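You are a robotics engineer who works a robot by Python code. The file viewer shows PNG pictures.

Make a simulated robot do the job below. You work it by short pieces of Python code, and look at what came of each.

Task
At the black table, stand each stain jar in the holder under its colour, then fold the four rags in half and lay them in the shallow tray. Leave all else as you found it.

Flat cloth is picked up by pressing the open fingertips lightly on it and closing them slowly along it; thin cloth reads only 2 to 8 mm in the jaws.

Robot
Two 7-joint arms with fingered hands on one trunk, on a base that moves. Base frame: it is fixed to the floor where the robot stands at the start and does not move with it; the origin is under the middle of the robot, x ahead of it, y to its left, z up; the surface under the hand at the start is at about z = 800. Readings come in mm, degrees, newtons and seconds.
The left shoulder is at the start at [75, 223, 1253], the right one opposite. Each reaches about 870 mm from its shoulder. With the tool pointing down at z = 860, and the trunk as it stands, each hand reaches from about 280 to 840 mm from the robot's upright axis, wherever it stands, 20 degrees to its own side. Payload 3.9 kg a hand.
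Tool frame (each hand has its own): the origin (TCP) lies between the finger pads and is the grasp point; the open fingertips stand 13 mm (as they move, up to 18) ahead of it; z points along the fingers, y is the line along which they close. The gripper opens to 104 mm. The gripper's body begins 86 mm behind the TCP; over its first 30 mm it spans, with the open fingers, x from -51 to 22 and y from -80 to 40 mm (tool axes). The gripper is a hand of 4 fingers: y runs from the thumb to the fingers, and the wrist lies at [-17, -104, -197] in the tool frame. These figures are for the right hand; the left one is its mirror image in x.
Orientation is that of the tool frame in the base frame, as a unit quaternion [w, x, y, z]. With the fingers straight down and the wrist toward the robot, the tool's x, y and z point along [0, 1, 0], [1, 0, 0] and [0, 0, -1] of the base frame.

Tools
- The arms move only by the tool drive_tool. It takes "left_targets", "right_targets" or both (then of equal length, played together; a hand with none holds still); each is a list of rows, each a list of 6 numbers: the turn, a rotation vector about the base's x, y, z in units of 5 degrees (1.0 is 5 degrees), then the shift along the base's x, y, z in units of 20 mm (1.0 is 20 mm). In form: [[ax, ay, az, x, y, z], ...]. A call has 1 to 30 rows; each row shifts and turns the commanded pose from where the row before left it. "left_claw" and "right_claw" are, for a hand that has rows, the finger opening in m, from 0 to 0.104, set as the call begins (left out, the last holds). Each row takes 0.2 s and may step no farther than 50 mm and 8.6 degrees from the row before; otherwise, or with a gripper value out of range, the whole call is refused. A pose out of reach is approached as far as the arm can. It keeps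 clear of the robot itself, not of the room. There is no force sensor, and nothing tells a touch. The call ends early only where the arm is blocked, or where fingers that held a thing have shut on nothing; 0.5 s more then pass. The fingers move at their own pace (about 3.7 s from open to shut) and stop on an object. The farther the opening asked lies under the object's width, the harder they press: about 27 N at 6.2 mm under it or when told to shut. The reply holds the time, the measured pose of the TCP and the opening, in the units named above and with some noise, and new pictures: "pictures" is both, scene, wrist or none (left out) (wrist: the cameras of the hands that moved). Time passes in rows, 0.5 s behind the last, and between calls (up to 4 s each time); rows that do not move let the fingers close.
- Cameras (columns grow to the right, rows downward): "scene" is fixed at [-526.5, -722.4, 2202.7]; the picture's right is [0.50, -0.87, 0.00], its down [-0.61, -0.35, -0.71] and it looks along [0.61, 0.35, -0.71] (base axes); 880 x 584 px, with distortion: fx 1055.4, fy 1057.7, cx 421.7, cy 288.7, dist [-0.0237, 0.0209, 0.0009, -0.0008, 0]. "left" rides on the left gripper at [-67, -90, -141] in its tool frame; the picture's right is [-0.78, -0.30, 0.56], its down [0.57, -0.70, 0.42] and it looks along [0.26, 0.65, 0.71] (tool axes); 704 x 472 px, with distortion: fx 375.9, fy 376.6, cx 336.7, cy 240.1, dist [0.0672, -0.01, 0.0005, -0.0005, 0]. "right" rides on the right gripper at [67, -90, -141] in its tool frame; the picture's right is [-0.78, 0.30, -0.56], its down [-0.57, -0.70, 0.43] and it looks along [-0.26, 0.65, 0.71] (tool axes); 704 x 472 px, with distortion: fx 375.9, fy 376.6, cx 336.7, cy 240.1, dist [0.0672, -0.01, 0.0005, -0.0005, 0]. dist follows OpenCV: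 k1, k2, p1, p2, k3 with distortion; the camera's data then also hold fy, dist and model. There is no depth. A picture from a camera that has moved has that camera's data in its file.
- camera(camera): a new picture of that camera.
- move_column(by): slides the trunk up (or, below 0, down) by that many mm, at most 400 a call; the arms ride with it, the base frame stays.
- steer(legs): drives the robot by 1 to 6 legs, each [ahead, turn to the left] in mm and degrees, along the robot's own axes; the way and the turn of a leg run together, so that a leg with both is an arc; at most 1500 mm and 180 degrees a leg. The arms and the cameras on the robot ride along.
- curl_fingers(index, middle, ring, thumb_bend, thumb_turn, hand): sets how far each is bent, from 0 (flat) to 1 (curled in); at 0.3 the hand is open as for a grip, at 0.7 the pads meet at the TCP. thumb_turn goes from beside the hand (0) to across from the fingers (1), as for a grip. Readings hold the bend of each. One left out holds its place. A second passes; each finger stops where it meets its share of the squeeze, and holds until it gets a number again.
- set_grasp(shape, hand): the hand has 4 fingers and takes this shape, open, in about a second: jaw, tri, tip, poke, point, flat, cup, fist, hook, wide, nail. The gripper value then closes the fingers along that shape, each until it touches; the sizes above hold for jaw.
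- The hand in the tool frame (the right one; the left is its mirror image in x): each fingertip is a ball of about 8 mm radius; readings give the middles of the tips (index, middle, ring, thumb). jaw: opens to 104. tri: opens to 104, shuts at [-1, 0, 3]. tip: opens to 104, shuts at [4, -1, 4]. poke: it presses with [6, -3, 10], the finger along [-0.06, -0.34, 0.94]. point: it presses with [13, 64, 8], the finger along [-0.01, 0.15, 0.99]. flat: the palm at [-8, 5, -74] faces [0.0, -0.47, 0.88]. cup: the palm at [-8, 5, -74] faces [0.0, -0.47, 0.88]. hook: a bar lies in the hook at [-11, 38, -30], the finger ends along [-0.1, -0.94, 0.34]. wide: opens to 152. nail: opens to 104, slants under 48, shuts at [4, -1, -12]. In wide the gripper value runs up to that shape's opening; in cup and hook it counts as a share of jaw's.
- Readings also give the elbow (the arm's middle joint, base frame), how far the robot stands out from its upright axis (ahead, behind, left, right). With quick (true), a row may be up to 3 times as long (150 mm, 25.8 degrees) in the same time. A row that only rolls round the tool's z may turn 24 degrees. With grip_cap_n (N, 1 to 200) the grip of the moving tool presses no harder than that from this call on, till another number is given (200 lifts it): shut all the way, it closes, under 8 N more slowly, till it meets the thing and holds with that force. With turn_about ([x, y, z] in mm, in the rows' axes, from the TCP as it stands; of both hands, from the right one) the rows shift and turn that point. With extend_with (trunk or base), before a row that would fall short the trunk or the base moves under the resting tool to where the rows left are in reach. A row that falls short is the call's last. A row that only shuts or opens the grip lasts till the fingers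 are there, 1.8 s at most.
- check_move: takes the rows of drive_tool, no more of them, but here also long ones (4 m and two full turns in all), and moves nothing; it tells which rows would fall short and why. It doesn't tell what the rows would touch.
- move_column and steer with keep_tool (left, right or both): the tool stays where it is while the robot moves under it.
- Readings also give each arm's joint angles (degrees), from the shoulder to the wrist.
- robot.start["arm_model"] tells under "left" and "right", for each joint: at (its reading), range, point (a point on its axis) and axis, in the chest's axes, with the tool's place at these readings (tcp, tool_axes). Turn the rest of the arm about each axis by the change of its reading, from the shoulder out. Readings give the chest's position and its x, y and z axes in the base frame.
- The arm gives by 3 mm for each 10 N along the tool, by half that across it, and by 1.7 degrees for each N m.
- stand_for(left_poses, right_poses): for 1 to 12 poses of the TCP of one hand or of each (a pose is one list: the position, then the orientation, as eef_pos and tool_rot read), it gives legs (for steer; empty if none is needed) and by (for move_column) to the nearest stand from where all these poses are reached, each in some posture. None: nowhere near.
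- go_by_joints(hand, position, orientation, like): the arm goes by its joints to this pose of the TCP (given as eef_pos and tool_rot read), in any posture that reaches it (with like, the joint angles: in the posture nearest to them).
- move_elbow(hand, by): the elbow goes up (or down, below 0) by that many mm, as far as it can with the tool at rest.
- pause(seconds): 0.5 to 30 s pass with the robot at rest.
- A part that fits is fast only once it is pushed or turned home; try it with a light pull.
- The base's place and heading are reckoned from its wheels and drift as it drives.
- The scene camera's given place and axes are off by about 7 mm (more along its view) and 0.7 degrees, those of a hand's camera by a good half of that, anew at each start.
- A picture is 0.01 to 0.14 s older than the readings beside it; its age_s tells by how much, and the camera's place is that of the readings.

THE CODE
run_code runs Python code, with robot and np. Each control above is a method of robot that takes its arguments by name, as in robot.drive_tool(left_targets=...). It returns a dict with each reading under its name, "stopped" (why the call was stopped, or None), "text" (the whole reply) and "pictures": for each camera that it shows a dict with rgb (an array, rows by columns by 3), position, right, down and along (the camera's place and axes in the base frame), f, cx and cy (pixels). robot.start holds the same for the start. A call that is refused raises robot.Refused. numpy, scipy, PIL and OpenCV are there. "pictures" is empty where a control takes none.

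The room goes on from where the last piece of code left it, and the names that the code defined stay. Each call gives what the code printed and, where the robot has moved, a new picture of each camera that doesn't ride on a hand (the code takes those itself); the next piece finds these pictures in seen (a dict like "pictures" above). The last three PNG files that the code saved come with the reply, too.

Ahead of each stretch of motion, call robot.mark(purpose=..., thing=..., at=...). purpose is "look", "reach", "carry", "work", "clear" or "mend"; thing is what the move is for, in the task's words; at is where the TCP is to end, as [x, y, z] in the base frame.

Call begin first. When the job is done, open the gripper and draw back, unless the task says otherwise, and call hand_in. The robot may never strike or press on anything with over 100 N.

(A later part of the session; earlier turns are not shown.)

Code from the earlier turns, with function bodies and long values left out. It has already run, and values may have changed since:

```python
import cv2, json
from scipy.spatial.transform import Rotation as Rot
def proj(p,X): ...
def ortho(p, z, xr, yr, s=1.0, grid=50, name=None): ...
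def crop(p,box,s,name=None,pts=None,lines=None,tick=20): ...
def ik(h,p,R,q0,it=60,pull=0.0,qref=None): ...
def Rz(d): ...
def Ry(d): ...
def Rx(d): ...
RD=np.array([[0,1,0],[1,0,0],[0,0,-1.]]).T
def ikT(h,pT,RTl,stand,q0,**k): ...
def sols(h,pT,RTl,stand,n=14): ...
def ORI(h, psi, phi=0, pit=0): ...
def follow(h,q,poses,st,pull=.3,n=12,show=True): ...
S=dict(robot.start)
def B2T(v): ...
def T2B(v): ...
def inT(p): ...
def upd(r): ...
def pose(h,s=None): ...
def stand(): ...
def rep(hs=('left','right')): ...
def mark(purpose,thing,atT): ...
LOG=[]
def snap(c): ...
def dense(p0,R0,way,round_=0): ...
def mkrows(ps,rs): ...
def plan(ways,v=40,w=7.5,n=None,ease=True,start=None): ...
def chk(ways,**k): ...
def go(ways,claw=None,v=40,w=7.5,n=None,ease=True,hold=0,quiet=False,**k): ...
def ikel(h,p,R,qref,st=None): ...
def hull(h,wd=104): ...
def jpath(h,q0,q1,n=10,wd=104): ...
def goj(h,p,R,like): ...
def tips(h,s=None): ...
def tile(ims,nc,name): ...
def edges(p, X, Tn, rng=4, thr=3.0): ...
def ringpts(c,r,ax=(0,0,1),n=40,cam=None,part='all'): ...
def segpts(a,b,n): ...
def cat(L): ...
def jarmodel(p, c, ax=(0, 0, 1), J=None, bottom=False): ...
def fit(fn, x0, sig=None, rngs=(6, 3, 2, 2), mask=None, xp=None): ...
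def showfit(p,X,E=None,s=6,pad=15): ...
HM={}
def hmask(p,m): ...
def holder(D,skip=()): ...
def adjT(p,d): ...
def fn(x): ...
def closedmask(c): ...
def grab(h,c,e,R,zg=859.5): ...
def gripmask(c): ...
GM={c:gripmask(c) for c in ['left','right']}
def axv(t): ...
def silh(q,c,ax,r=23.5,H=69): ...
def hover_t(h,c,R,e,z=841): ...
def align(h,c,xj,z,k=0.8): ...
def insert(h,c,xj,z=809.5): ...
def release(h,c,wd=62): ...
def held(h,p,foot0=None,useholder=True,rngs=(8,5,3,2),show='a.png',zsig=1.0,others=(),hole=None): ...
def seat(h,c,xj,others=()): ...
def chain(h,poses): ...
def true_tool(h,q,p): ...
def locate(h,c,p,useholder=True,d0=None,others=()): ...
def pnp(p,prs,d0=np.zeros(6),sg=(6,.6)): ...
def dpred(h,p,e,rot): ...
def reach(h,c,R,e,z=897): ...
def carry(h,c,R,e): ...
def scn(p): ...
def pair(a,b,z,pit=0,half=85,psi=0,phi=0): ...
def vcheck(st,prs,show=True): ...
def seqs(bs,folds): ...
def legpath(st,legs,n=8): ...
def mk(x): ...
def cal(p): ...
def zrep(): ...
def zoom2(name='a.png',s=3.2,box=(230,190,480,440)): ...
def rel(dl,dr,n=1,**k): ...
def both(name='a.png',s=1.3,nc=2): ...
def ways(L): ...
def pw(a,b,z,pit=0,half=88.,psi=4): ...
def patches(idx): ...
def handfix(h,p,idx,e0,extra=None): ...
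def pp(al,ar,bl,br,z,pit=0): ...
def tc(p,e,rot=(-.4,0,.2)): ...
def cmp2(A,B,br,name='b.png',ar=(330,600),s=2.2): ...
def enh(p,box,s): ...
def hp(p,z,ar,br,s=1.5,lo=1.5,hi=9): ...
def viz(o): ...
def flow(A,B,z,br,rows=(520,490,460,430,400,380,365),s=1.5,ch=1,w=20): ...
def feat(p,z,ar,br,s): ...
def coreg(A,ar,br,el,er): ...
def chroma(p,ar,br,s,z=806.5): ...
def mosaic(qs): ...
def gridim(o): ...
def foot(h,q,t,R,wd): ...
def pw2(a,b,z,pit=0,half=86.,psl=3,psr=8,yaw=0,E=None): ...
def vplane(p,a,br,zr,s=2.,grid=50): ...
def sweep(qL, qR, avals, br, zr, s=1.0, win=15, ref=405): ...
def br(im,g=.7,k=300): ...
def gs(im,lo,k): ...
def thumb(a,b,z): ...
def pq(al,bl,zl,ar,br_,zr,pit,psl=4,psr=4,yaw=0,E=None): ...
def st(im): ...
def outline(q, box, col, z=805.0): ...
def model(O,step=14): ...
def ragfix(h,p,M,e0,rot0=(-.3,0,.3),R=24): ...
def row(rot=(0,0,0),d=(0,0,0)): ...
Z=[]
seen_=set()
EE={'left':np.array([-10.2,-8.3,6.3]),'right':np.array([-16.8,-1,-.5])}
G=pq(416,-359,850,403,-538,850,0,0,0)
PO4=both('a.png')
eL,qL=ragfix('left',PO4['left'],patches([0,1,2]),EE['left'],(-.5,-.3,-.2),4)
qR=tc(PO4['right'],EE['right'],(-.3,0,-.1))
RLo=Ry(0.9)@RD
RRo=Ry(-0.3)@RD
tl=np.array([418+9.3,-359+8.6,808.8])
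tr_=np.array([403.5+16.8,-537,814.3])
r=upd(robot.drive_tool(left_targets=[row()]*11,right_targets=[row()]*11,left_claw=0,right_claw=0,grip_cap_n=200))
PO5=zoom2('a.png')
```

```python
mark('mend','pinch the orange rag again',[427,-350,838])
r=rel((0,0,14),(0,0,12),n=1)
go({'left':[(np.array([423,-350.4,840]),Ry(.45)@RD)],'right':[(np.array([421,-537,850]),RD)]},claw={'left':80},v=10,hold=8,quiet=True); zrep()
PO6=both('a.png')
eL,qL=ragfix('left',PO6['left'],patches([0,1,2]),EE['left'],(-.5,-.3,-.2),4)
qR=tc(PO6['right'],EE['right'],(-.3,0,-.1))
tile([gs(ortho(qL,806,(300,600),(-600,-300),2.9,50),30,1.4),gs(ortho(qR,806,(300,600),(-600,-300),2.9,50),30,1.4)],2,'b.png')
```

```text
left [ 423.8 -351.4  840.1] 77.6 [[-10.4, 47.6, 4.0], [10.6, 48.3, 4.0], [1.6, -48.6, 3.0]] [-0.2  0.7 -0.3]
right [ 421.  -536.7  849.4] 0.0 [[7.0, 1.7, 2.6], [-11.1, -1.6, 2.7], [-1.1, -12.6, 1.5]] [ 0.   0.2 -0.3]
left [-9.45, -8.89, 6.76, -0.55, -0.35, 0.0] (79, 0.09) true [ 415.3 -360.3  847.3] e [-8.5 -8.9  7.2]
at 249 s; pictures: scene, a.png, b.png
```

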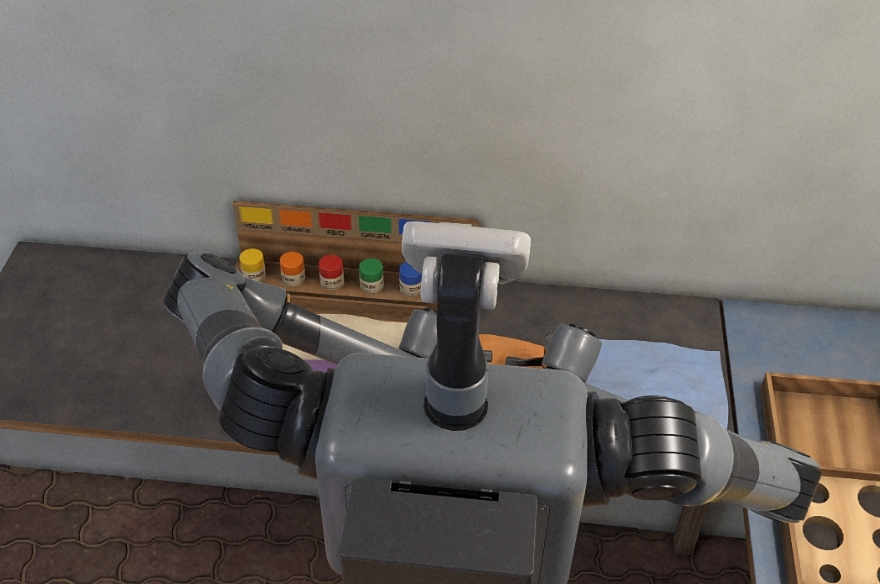

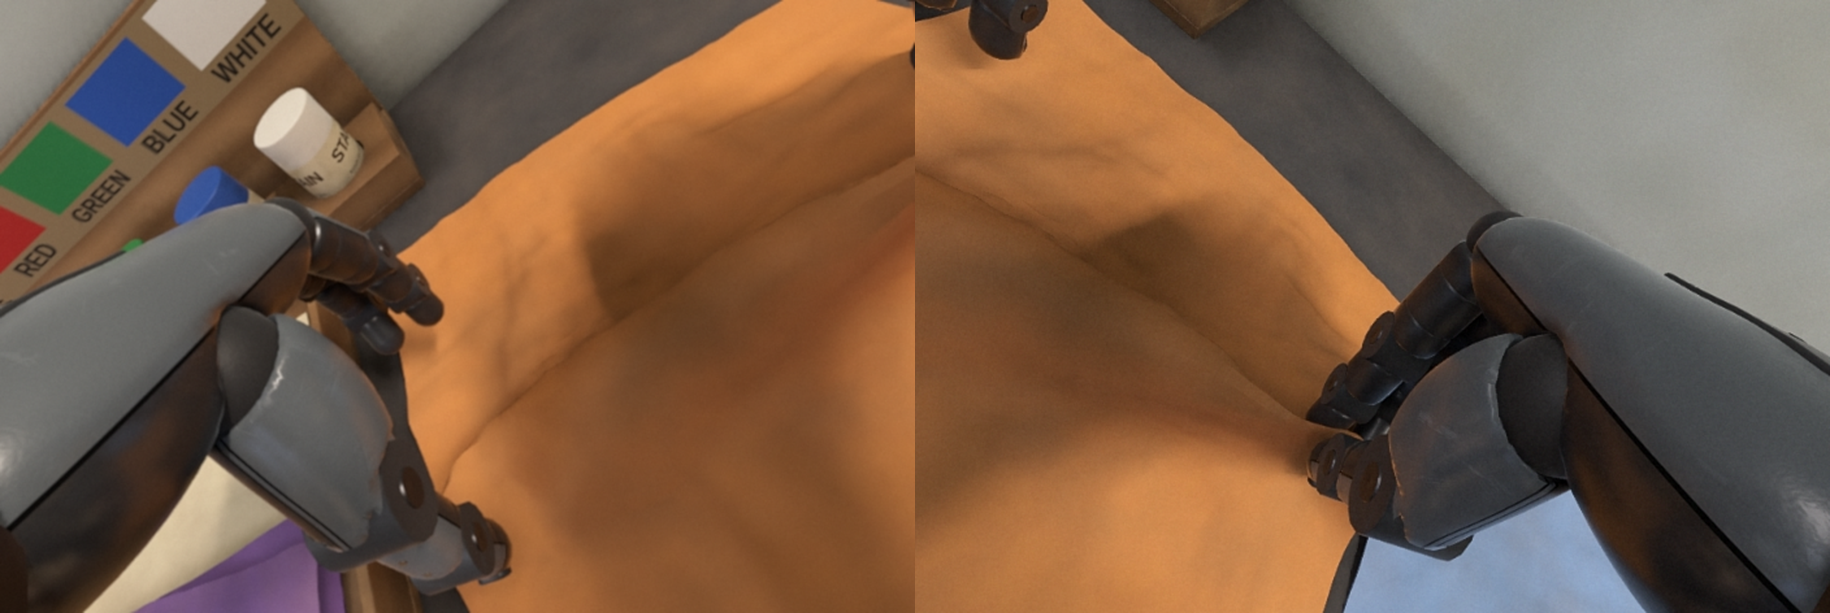

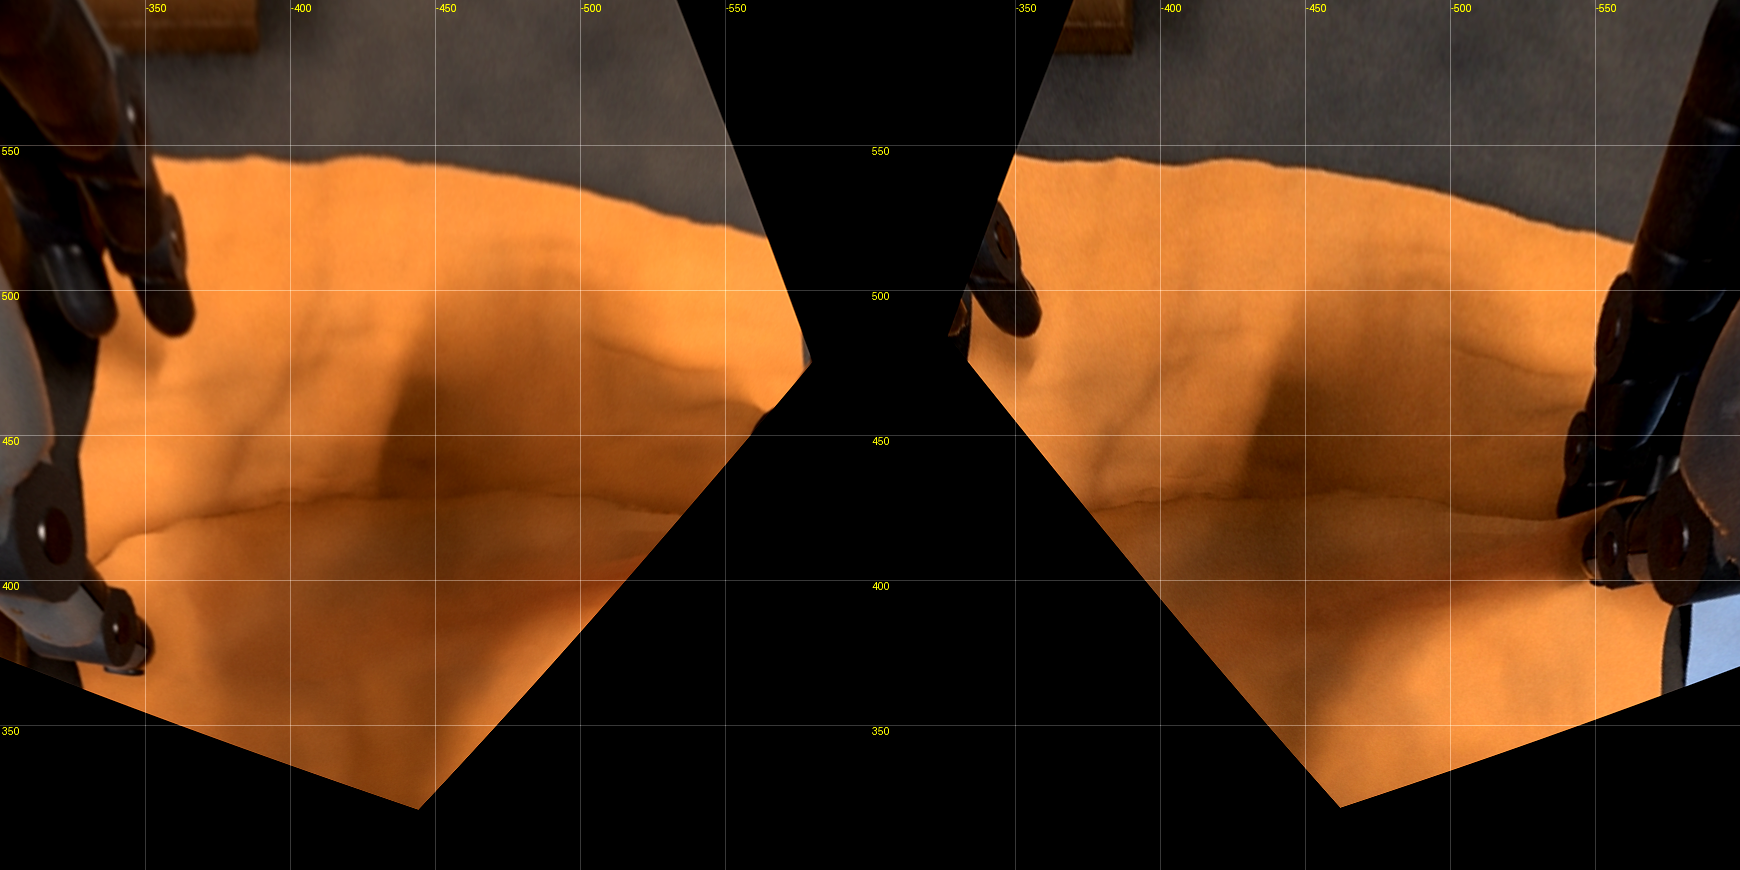

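```python
tl=np.array([423,-355,810.2]); RLo=Ry(.45)@RD
go({'left':[(tl+[0,0,9],RLo),(tl,RLo)]},v=10,quiet=True); zrep()
mark('work','pinch the orange rag at its middle line',tl)
r=upd(robot.drive_tool(left_targets=[row()]*15,left_claw=0))
print(r['stopped']); zrep(); PO7=zoom2('a.png')
tile([ortho(tc(PO7['left'],[-9.,-8.8,6.8],(-.5,-.3,-.1)),805,(330,600),(-620,-300),2.5,50),ortho(tc(PO7['right'],[-16.8,-1,-.5],(-.3,0,-.1)),805,(330,600),(-620,-300),2.5,50)],2,'b.png')
```

```text
left [ 423.3 -355.   810.8] 77.6 [[-10.4, 47.6, 4.0], [10.6, 48.3, 4.0], [0.0, -49.4, 3.4]] [0.  0.2 0.3]
right [ 421.2 -536.7  850.3] 0.0 [[7.0, 1.7, 2.6], [-11.1, -1.6, 2.7], [-1.1, -12.6, 1.5]] [ 0.   0.2 -0.3]
None
left [ 423.  -355.2  810.7] 0.0 [[-7.7, 0.9, 3.9], [10.9, -2.7, 1.8], [0.7, -5.6, 2.6]] [-0.1  0.2  0.3]
right [ 421.2 -536.8  850.3] 0.0 [[7.0, 1.7, 2.6], [-11.1, -1.6, 2.7], [-1.1, -12.6, 1.5]] [ 0.   0.2 -0.3]
at 258 s; pictures: scene, a.png, b.png
```

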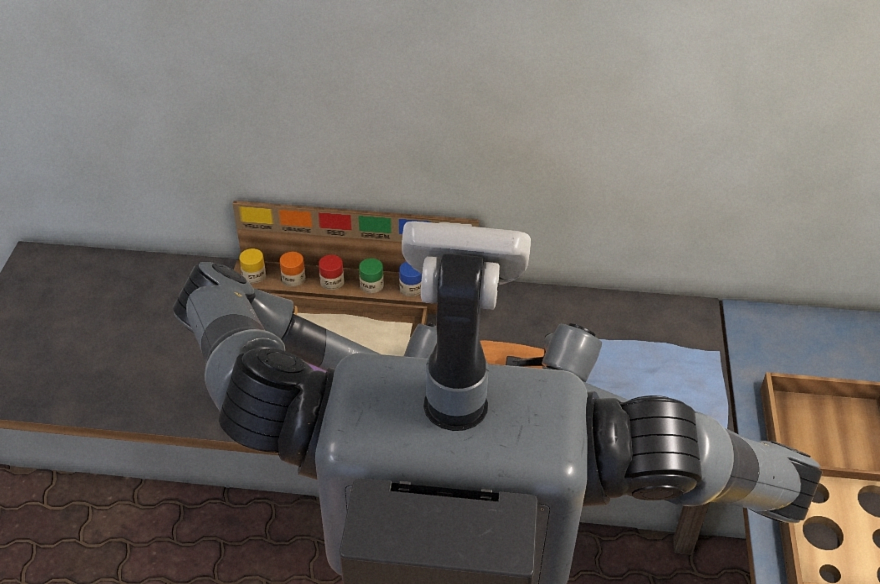

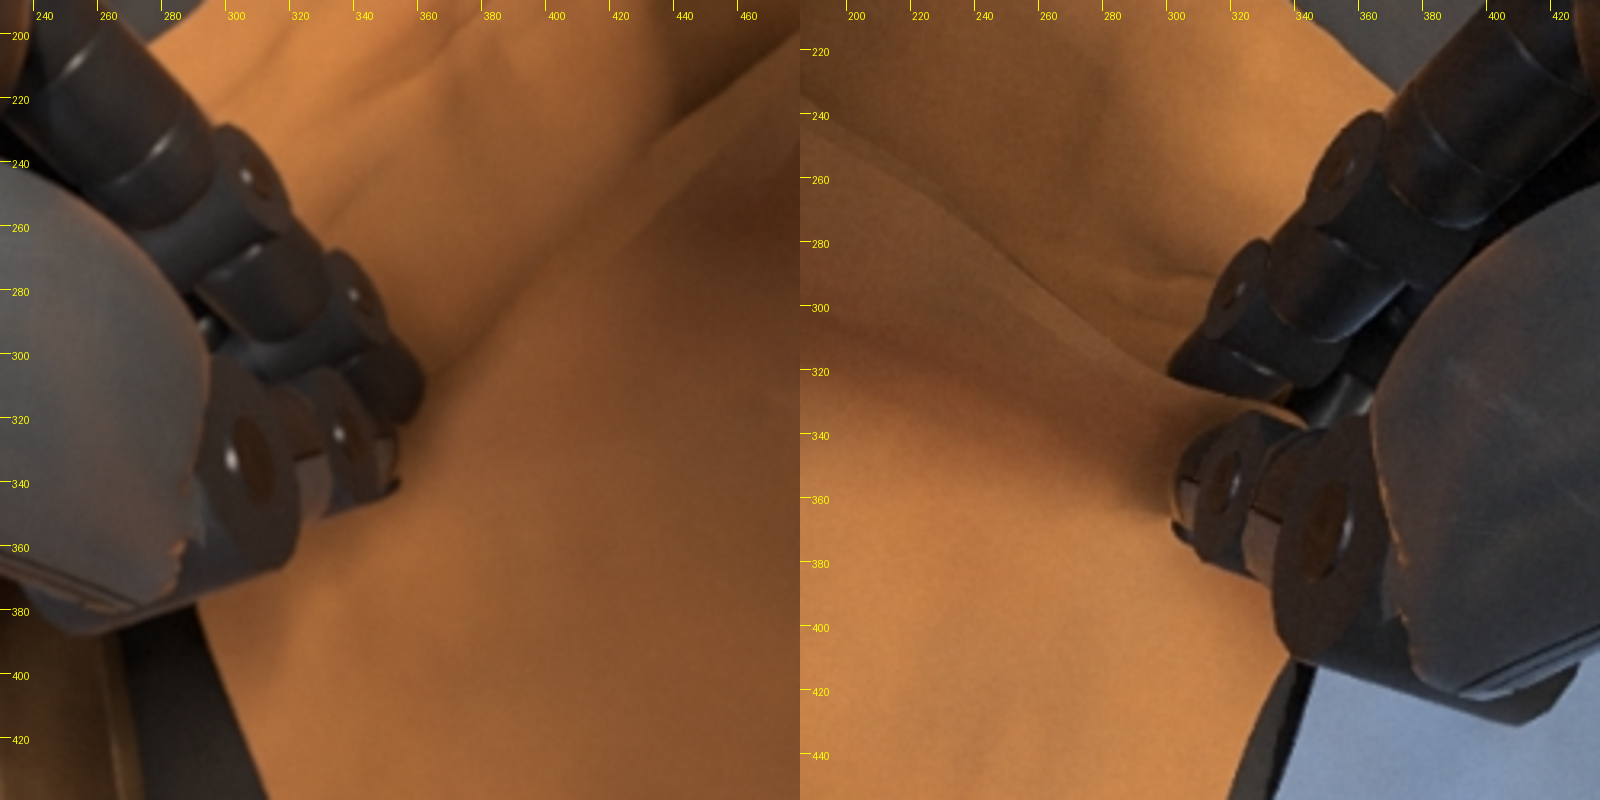

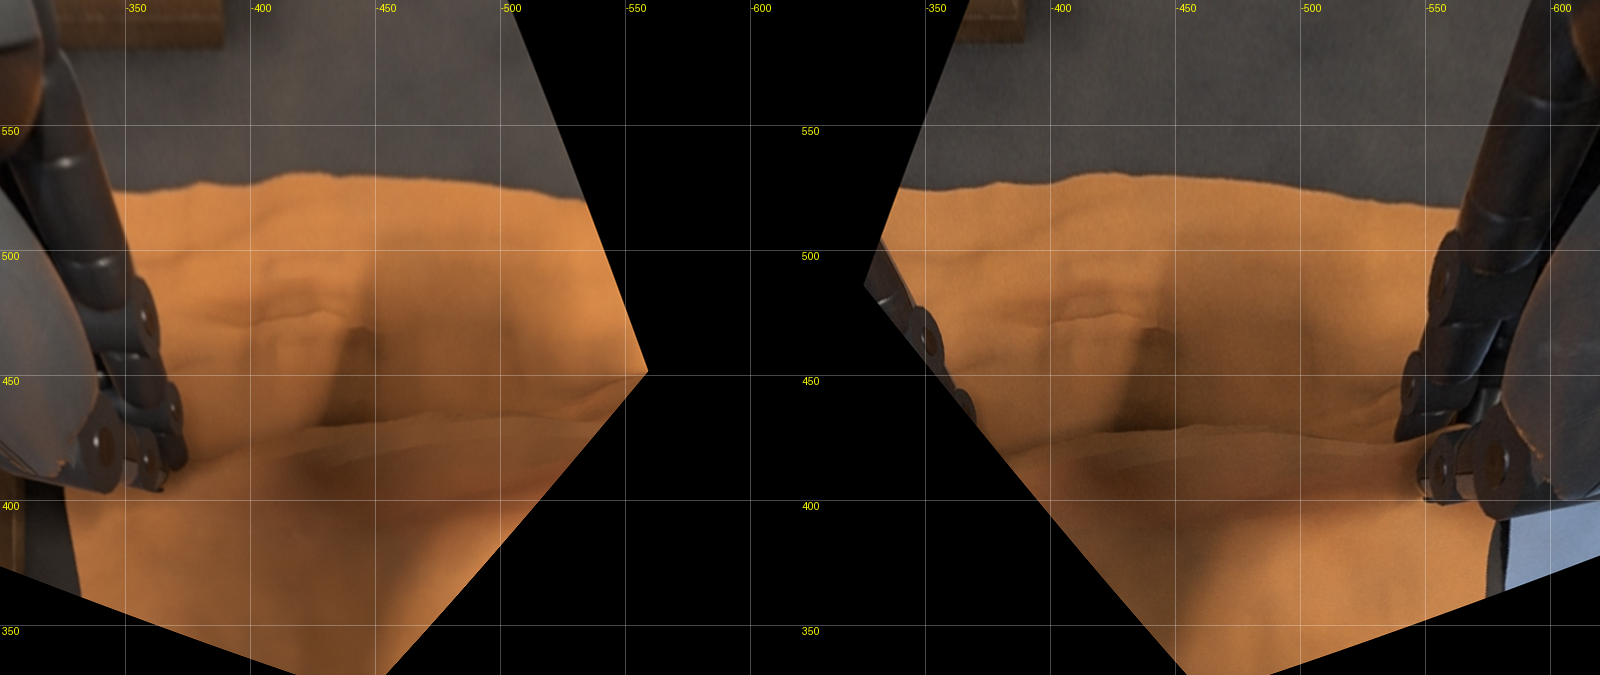

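```python
mark('mend','orange rag, raise its middle line',[421,-537,915])
go({'left':[(np.array([421,-356,835]),RD),(np.array([412,-362,868]),ORI('left',5))],'right':[(np.array([421,-537,875]),RD),(np.array([421,-537,915]),ORI('right',5))]},claw={'left':36},v=14,quiet=True); zrep()
PO8=both('a.png')
eL,qL=ragfix('left',PO8['left'],patches([0,1,2]),EE['left'],(-.5,-.3,-.2),4)
qR=tc(PO8['right'],EE['right'],(-.3,0,-.1))
tile([gs(ortho(qL,806,(280,580),(-600,-300),2.9,50),30,1.4),gs(ortho(qR,806,(280,580),(-600,-300),2.9,50),30,1.4)],2,'b.png')
```

```text
left [ 412.2 -361.8  868.1] 34.9 [[-8.7, 26.0, 3.9], [11.2, 26.4, 4.9], [-0.3, -26.8, 2.8]] [ 0.3  0.2 -5.1]
right [ 420.9 -537.1  914.7] 0.0 [[7.0, 1.7, 2.6], [-11.1, -1.6, 2.7], [-1.1, -12.6, 1.5]] [ 0.1 -0.1  5.1]
left [-9.21, -9.49, 5.63, -0.46, -0.38, 0.07] (89, 0.11) true [ 404.  -371.   874.5] e [-8.1 -9.1  6.4]
at 259 s; pictures: scene, a.png, b.png
```

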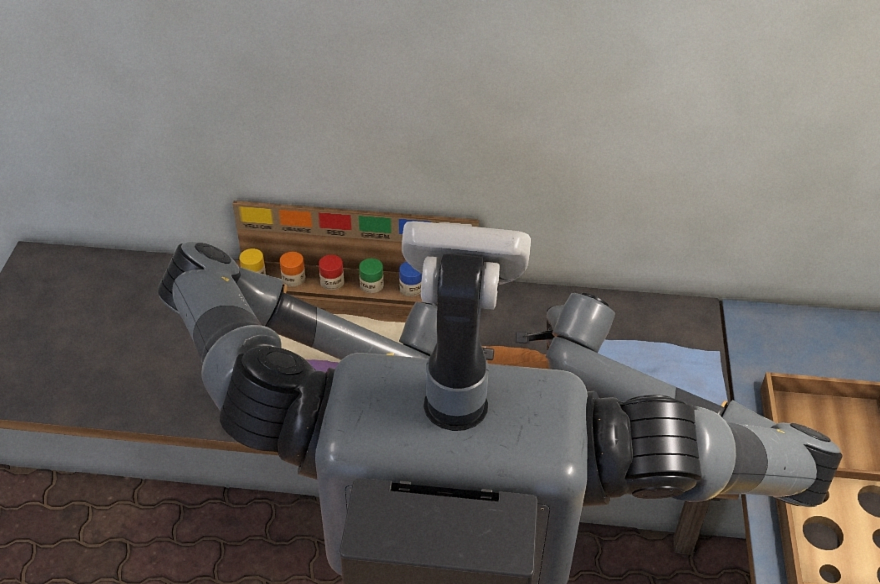

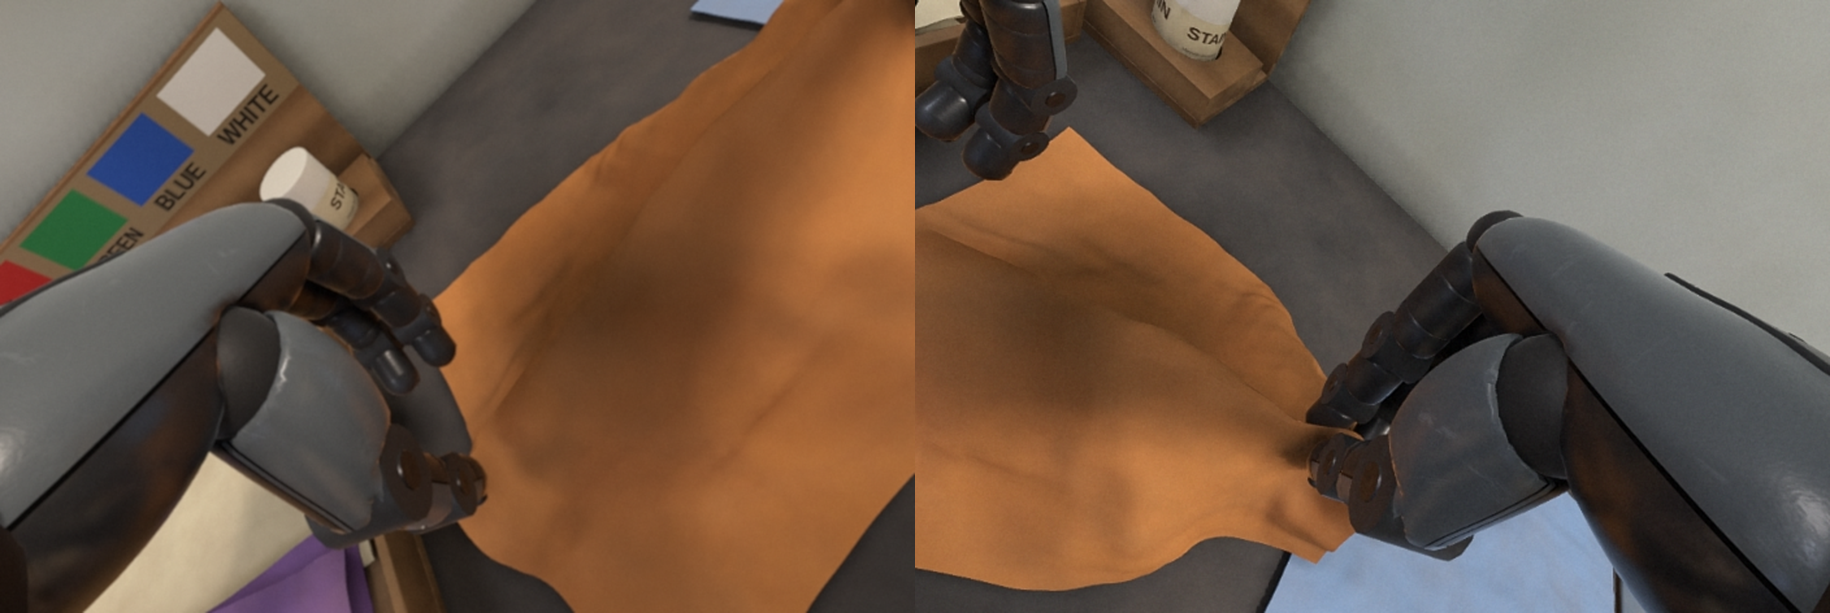

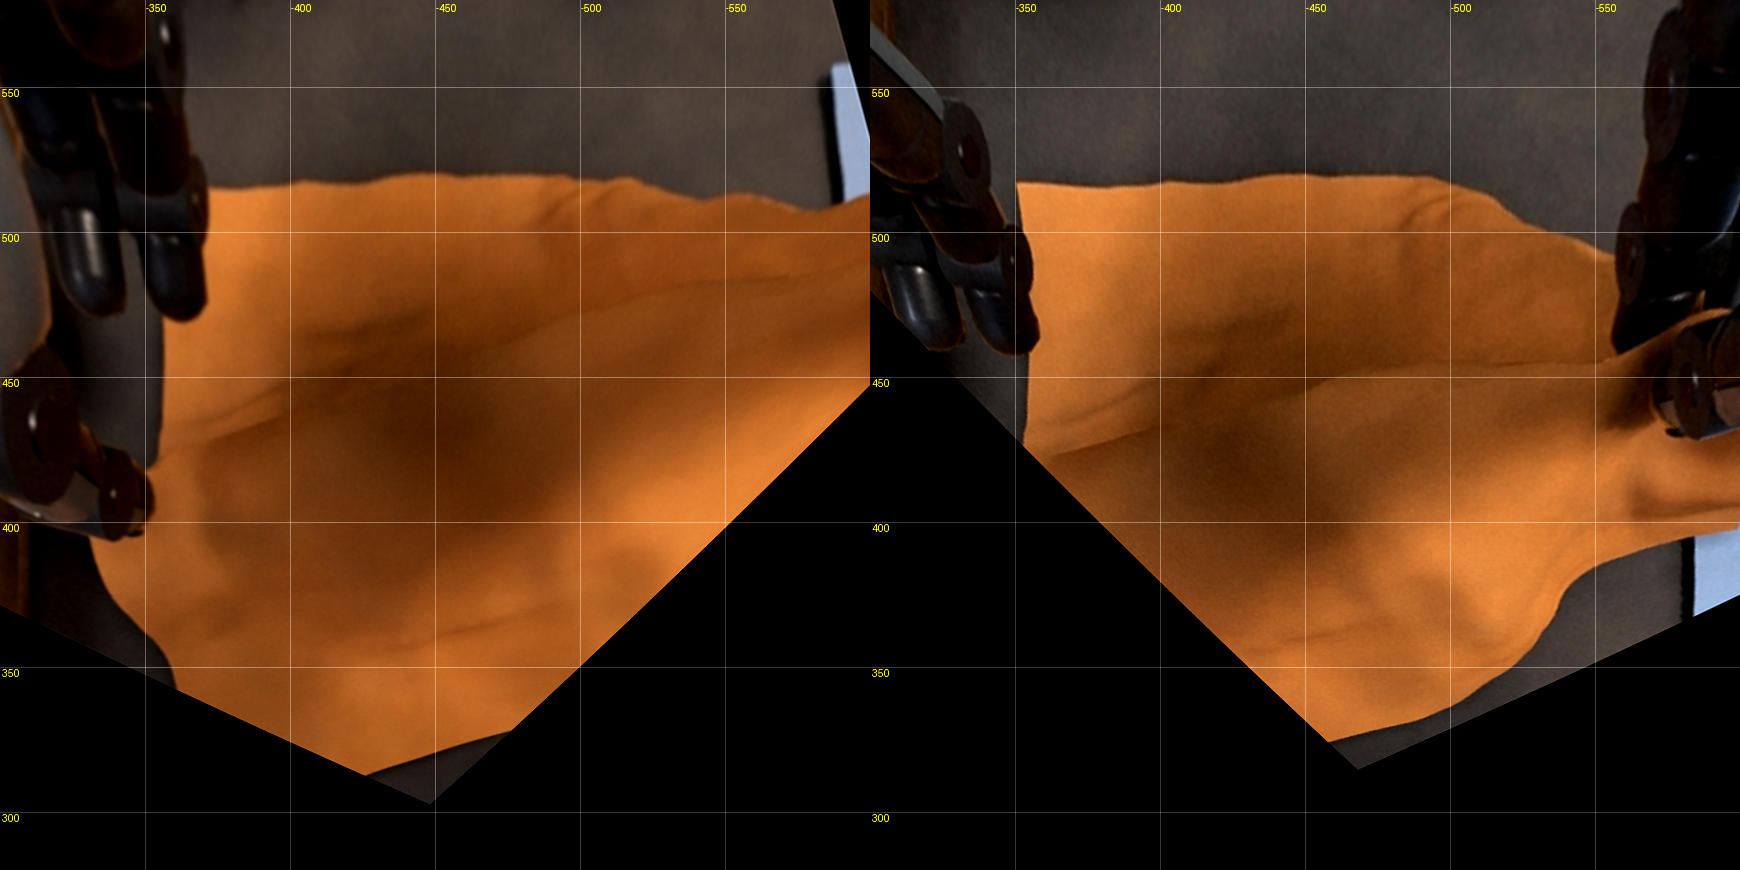

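```python
def zsweep(qA,qB,ar,br_,zvals,s=1.5,win=14):
    xs=np.arange(ar[1],ar[0],-1/s); ys=np.arange(br_[1],br_[0],-1/s); Y,X=np.meshgrid(ys,xs); out=[]
    def prep(p):
        g=np.log(p['rgb'].astype(np.float32)[...,:2].sum(2)+20); g=cv2.GaussianBlur(g,(0,0),1.2)-cv2.GaussianBlur(g,(0,0),9)
        m=cv2.dilate(GM[p['cam']]|HM[p['cam']],np.ones((15,15),np.uint8)); g[m>0]=np.nan; return g
    gA,gB=prep(qA),prep(qB); f=lambda x:cv2.GaussianBlur(x,(0,0),win*s/2.5)
    for z in zvals:
        P3=np.stack([X.ravel(),Y.ravel(),np.full(X.size,float(z))],1); I=[]
        for p,g in ((qA,gA),(qB,gB)):
            uv=proj(p,P3).astype(np.float32); I.append(cv2.remap(g,uv[:,0].reshape(X.shape),uv[:,1].reshape(X.shape),cv2.INTER_LINEAR,borderValue=np.nan))
        A,B=I; w=(~(np.isnan(A)|np.isnan(B))).astype(np.float32); A=np.nan_to_num(A)*w; B=np.nan_to_num(B)*w; W_=f(w)+1e-6
        ma,mb=f(A)/W_,f(B)/W_; n=(f(A*B)/W_-ma*mb)/np.sqrt(np.maximum(f(A*A)/W_-ma*ma,1e-7)*np.maximum(f(B*B)/W_-mb*mb,1e-7)); n[W_<.6]=-1; out.append(n)
    out=np.array(out); return np.array(zvals)[out.argmax(0)],out.max(0),xs,ys
Zm,Q,xs,ys=zsweep(qL,qR,(320,520),(-530,-360),np.arange(800,915,2.))
js=range(8,len(ys),22); print('    ',' '.join('%5d'%ys[j] for j in js))
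for i in range(0,len(xs),12): print(int(xs[i]),' ',' '.join('%4d%s'%(Zm[i,j],'*' if Q[i,j]>.8 else ' ') if Q[i,j]>.55 else '     ' for j in js))
tile([gs(crop(PO8['left'],(280,230,560,472),3.2),40,1.6),gs(crop(PO8['right'],(0,100,280,342),3.2),40,1.6)],2,'b.png'); print(qL['position'],qR['position'])
```

```text
-365  -380  -394  -409  -424  -438  -453  -468  -482  -497  -512  -526
520                804*  800*  800*  806*  802*  808*  808*  810*  822   818 
512                800*  800*  800*  804*  802*  808*  808*  812*  826   826 
504                804*  806*  804*  806*  806*  808*  810*  814*  830*  832 
496                808*  808*  808*  810*  810*  812*  814*  816   830*  840*
488                816*  814*  816*  816*  816*  818*  820*  822   834*  846 
480                822*  800*  800*  800*  826*  828   824   828   836   842 
472                832*  802*  802*  804*  812   818   826   836   838*  846 
464    802*  810   800*  804*  806*  806*  812*  824   830   844   842*  858 
456    804*  814   800*  804*  806   814*  818                     848   862*
448    808*  818   804*  810   806   822   828                           864 
440    812*  824*  810   814   816                                           
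432    822*  830*  818         826         830                               
424    824*  830   800         836         842   864                         
416    824*  830   834*  828               854   872   854               840 
408          834*  840*  842   884   884   862   878   888   898         856 
400                844*  852         888         884   894   902   870       
392                850*  858   878         826   890   898   904   886   906 
384                      864   882         832   898   902   908   910       
376                      864               868   882   884   914   908       
368                                  840   872   874   878   874*            
360                                  842   828*  866   868   874*            
352                                  824   830*  844*  854                   
344                                        832   836   846                   
336                                        832   842   802                   
328                                              852*                        
[ 307.6 -431.2 1014.7] [ 316.5 -477.3 1054.2]
at 259 s; pictures: b.png
```

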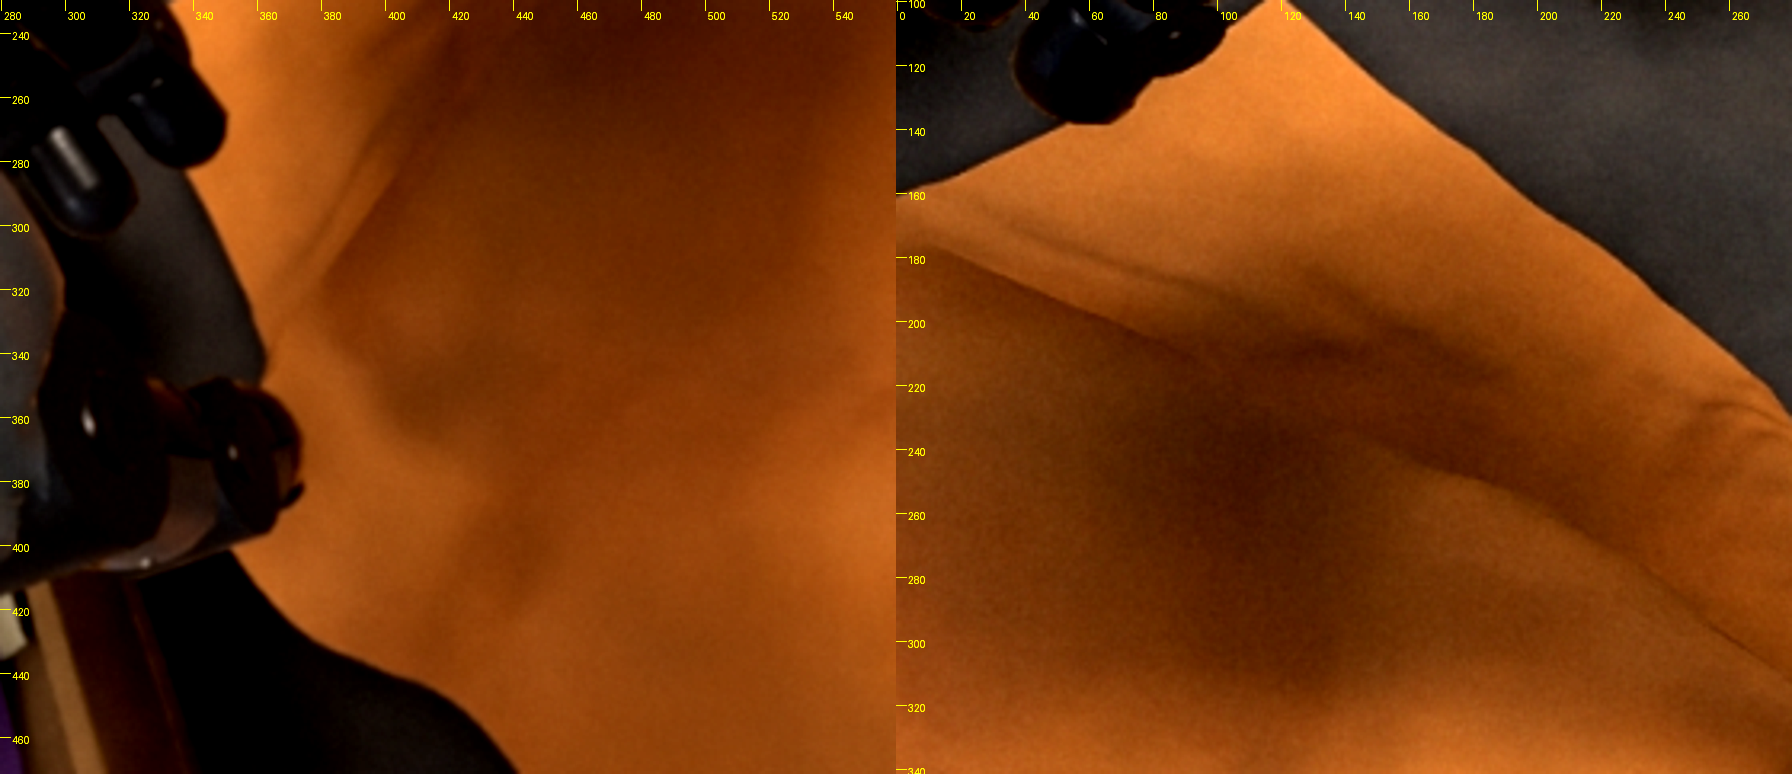

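```python
mark('mend','orange rag, raise its middle line',[396,-533,945])
go({'left':[(np.array([402,-372,884]),ORI('left',8))],'right':[(np.array([396,-533,945]),ORI('right',8))]},v=12,quiet=True); zrep()
PO9=both('a.png')
eL,qL=ragfix('left',PO9['left'],patches([0,1,2]),EE['left'],(-.5,-.3,-.2),4)
qR=tc(PO9['right'],EE['right'],(-.3,0,-.1))
tile([gs(ortho(qL,806,(260,560),(-600,-300),2.9,50),30,1.4),gs(ortho(qR,806,(260,560),(-600,-300),2.9,50),30,1.4)],2,'b.png')
Zm,Q,xs,ys=zsweep(qL,qR,(310,500),(-500,-370),np.arange(800,940,2.))
js=range(8,len(ys),15); print('    ',' '.join('%5d'%ys[j] for j in js))
for i in range(0,len(xs),12): print(int(xs[i]),' ',' '.join('%4d%s'%(Zm[i,j],'*' if Q[i,j]>.8 else ' ') if Q[i,j]>.6 else '     ' for j in js))
```

```text
left [ 401.8 -372.2  883.1] 34.9 [[-8.7, 26.0, 3.9], [11.2, 26.4, 4.9], [-0.3, -26.8, 2.8]] [ 0.   0.  -7.8]
right [ 396.  -533.4  945.1] 0.0 [[7.0, 1.7, 2.6], [-11.1, -1.6, 2.7], [-1.1, -12.6, 1.5]] [0.1 0.2 8.1]
left [-8.77, -9.63, 5.68, -0.44, -0.39, 0.13] (72, 0.11) true [ 394.1 -381.3  889.6] e [-7.6 -9.2  6.5]
      -375  -385  -395  -405  -415  -425  -435  -445  -455  -465  -475  -485  -495
500                800*  808*  808*  810*  810*  812*  812*  810*  810*  810*  810*
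491                800*  808*  808*  808*  810*  812*  810*  812*  812*  812*  812*
483                804*  808*  808*  808*  810*  810*  810*  810*  812*  812*  814*
475                810*  810*  810*  810*  810*  810*  810*  812*  812*  812*  814*
467    802   804   816*  816*  814*  814*  814*  814*  814*  814*  816*  818*  818*
459    810*  812*  822*  824*  824*  822*  822*  820*  820*  822   822   818   820 
451    814*  820*  826*  822*  836   800   830   830   818         898             
443    818*  824*  826*  832*        812   818   824   800   832   902         914 
435    824*  826*  828*  838*  820   824   830   836   810*                    916 
427    830*  832*  834*  842   832         840   846   824*  832                   
419    838*  838*  840*  836   840   846         832   836*  844                   
411    834   844*  846*        850   858         846   848                         
403    838   852   854         860   868*        858   862                         
395    876   850   860   866   870   876*  882         874                         
387                864   872   878   884*  890   800                               
379          800   870   876   882   890   894                                     
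371          806   876   876   886   894   900                     800             
363          826   836*  838*  840   860   906               908   910   800       
355                844   838*  846*  852   866   870   884   910*  908   910   910 
347                      848   856   848   852   864*  870   886   890   906   908 
339                            830*  838   848*  858   858   880   886*  892   900*
331                                  832*  838   846   848*  846   882   884   890 
323                                        832   832*  842*  848*  848*  800*  800 
315                                        808*  824*  846*  850*  852*  800*
at 261 s; pictures: scene, a.png, b.png
```

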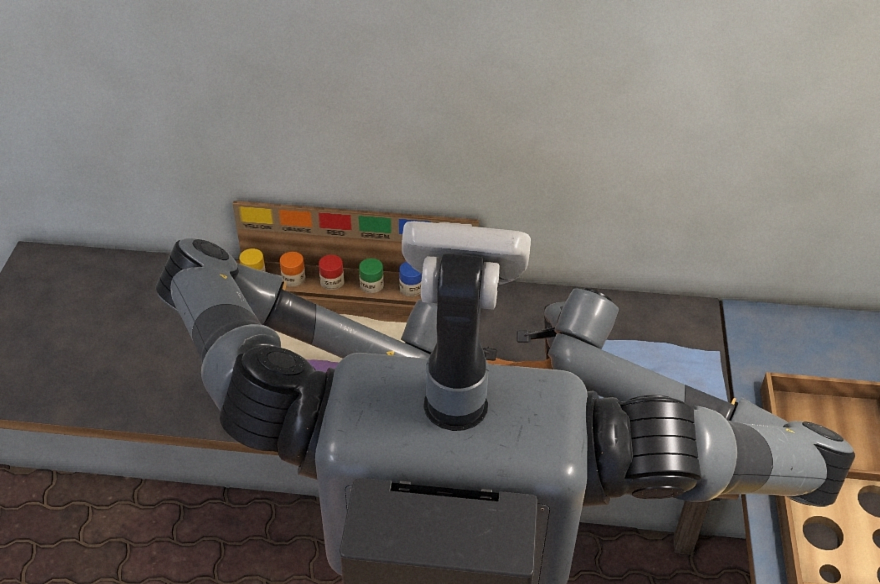

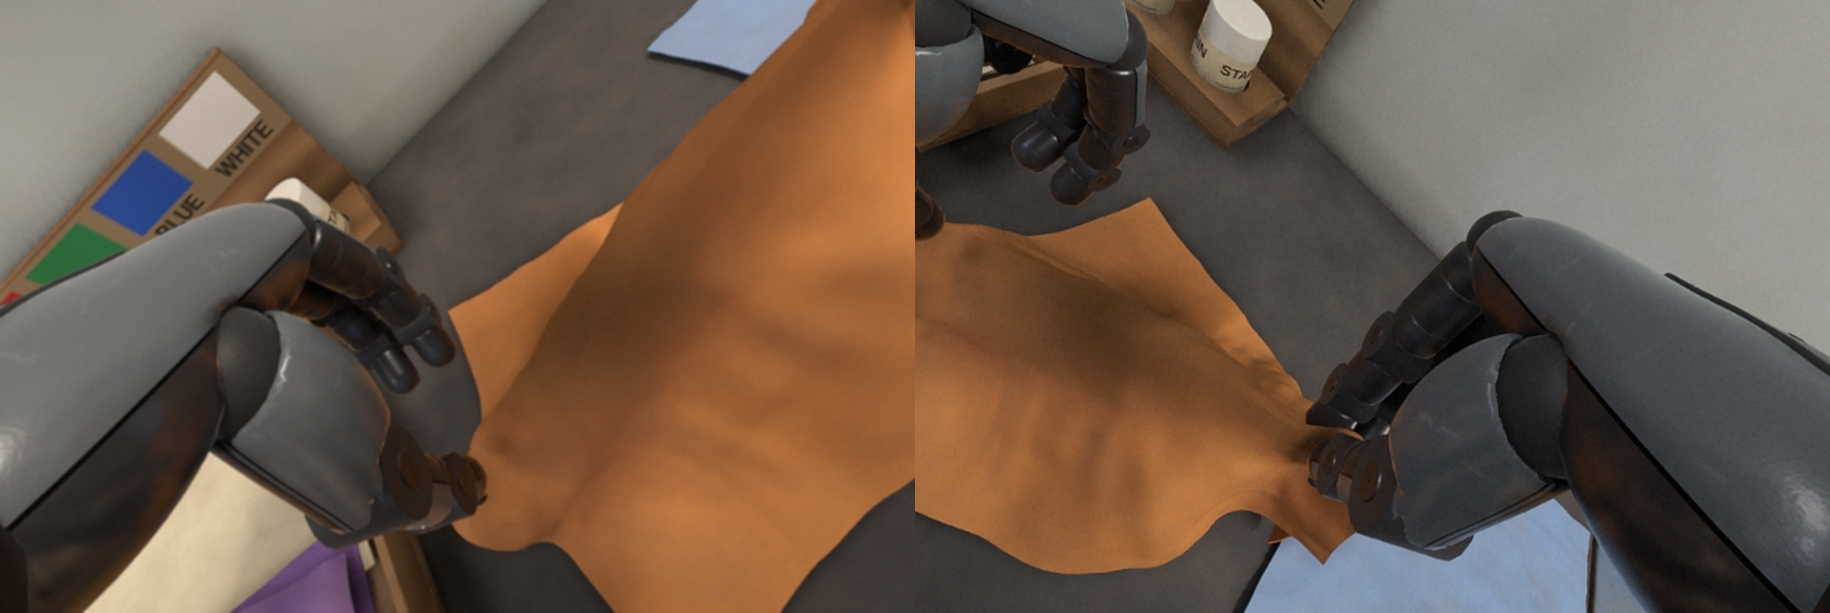

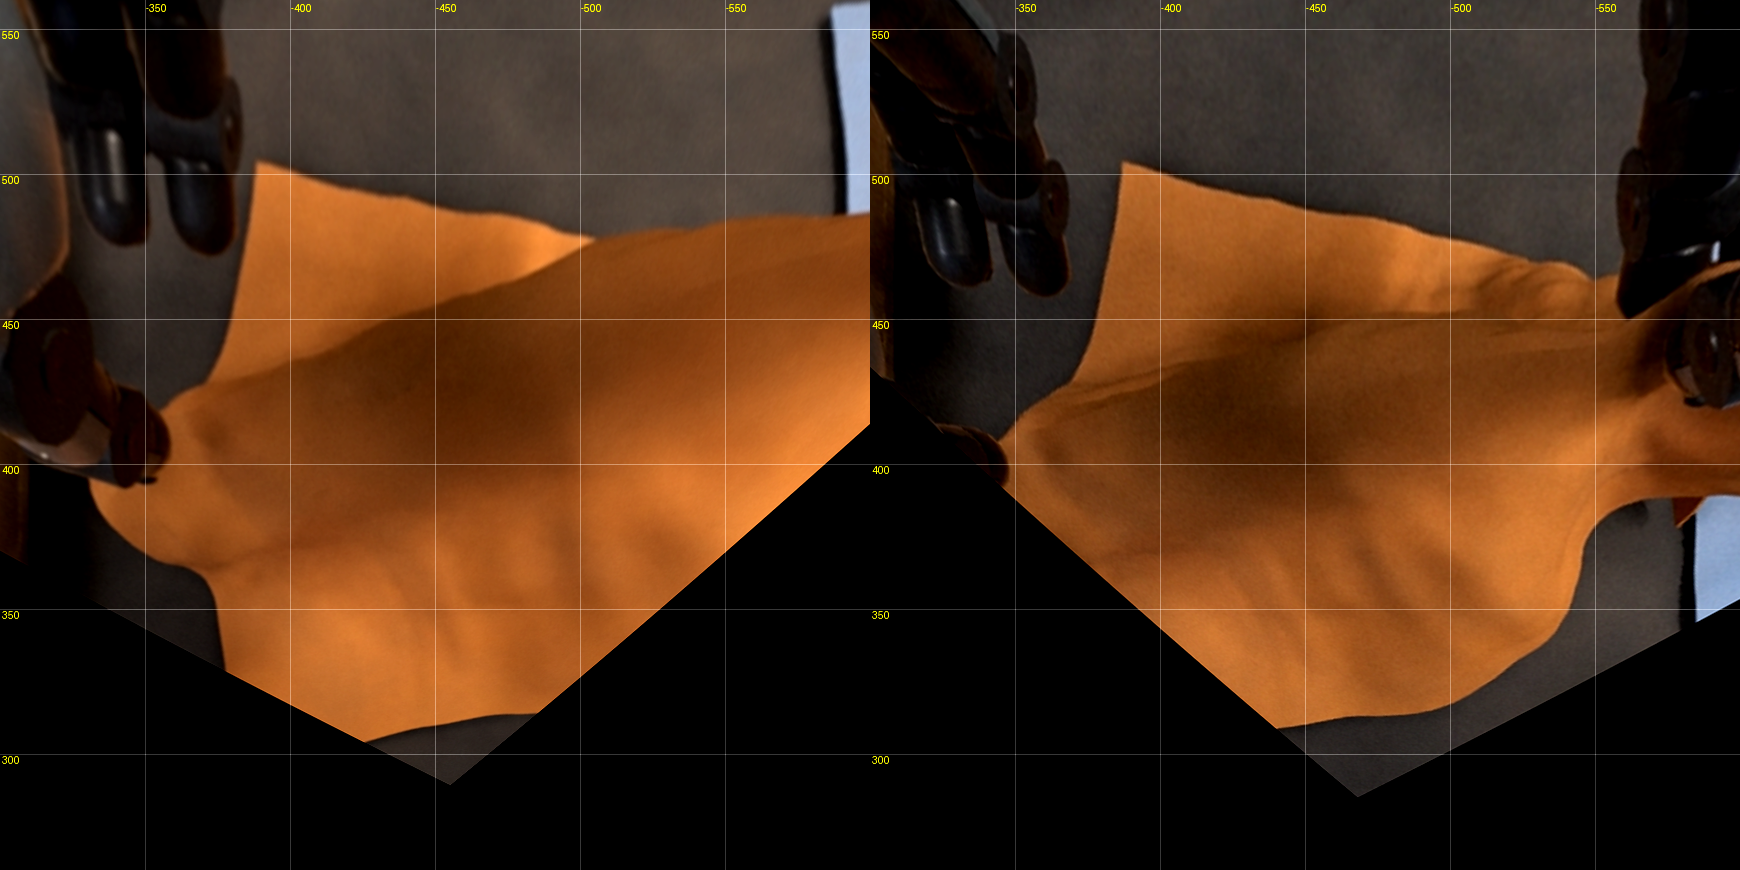

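```python
EL=np.array([-8.,-9.2,6.5])
Rg=ORI('left',6,22,-14); tl=np.array([382,-389,860.])-EL
W={'left':[(tl-Rg@[0,0,22],Rg),(tl,Rg)]}
print([tl+EL+Rg@np.array(x) for x in ([-9,30,4],[11,30,4],[0,-31,3],[-67,-90,-141],[17,-104,-197])],qR['position'],pose('right')[0])
tr=chk(W,v=12)
```

```text
[array([ 409.8, -401.8,  852.4]), array([ 410. , -383.2,  845.1]), array([ 351.3, -386.9,  864.8]), array([ 331.7, -393.1, 1033. ]), array([ 333.4, -293.8, 1056.2])] [ 289.2 -477.8 1084.9] [ 396.  -533.4  945.1]
7 rows: every row is in reach
left fingertips at the last pose, as now bent (base frame): [[534.0, -198.0, 847.0], [527.0, -181.0, 840.0], [496.0, -149.0, 893.0], [482.0, -205.0, 858.0]]
at 261 s; pictures: scene
```

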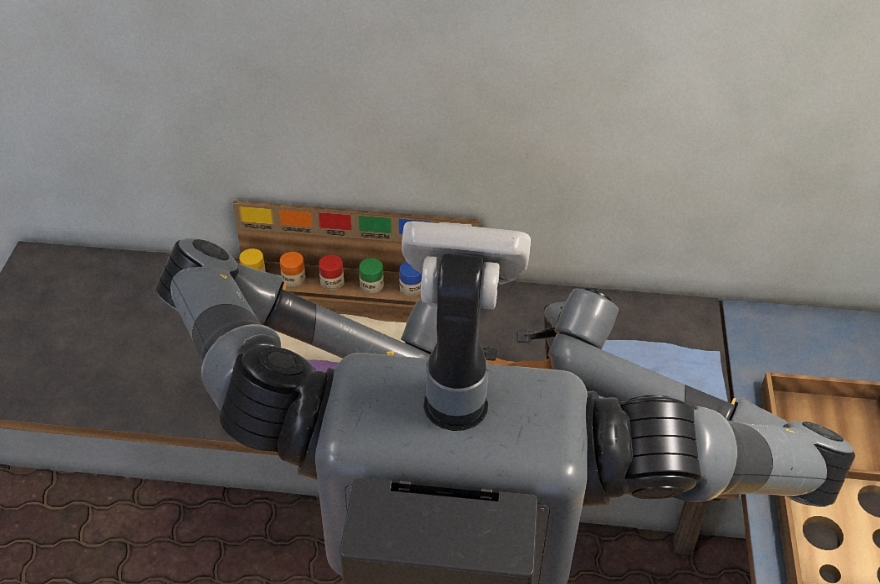

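```python
mark('mend','pinch the orange rag again',tl)
go(W,claw={'left':44},v=12,quiet=True); zrep(); PO10=both('b.png')
r=upd(robot.drive_tool(left_targets=[row()]*9,left_claw=0,grip_cap_n=15))
print(r['stopped']); zrep(); PO11=both('a.png')
```

```text
left [ 390.5 -379.5  853.8] 42.1 [[-9.3, 30.1, 4.3], [10.9, 30.0, 3.6], [-0.7, -31.3, 2.7]] [-21.   14.8  -3. ]
right [ 396.  -533.2  945. ] 0.0 [[7.0, 1.7, 2.6], [-11.1, -1.6, 2.7], [-1.1, -12.6, 1.5]] [0.1 0.2 8.1]
None
left [ 389.5 -379.8  853.6] 0.0 [[-7.7, 3.7, 5.0], [11.0, 2.7, 4.9], [0.2, -8.4, 4.0]] [-20.9  14.7  -3.1]
right [ 395.9 -533.2  945. ] 0.0 [[7.4, 1.0, 3.6], [-11.1, -1.6, 2.7], [-1.1, -12.6, 1.5]] [0.1 0.2 8.1]
at 267 s; pictures: scene, b.png, a.png
```

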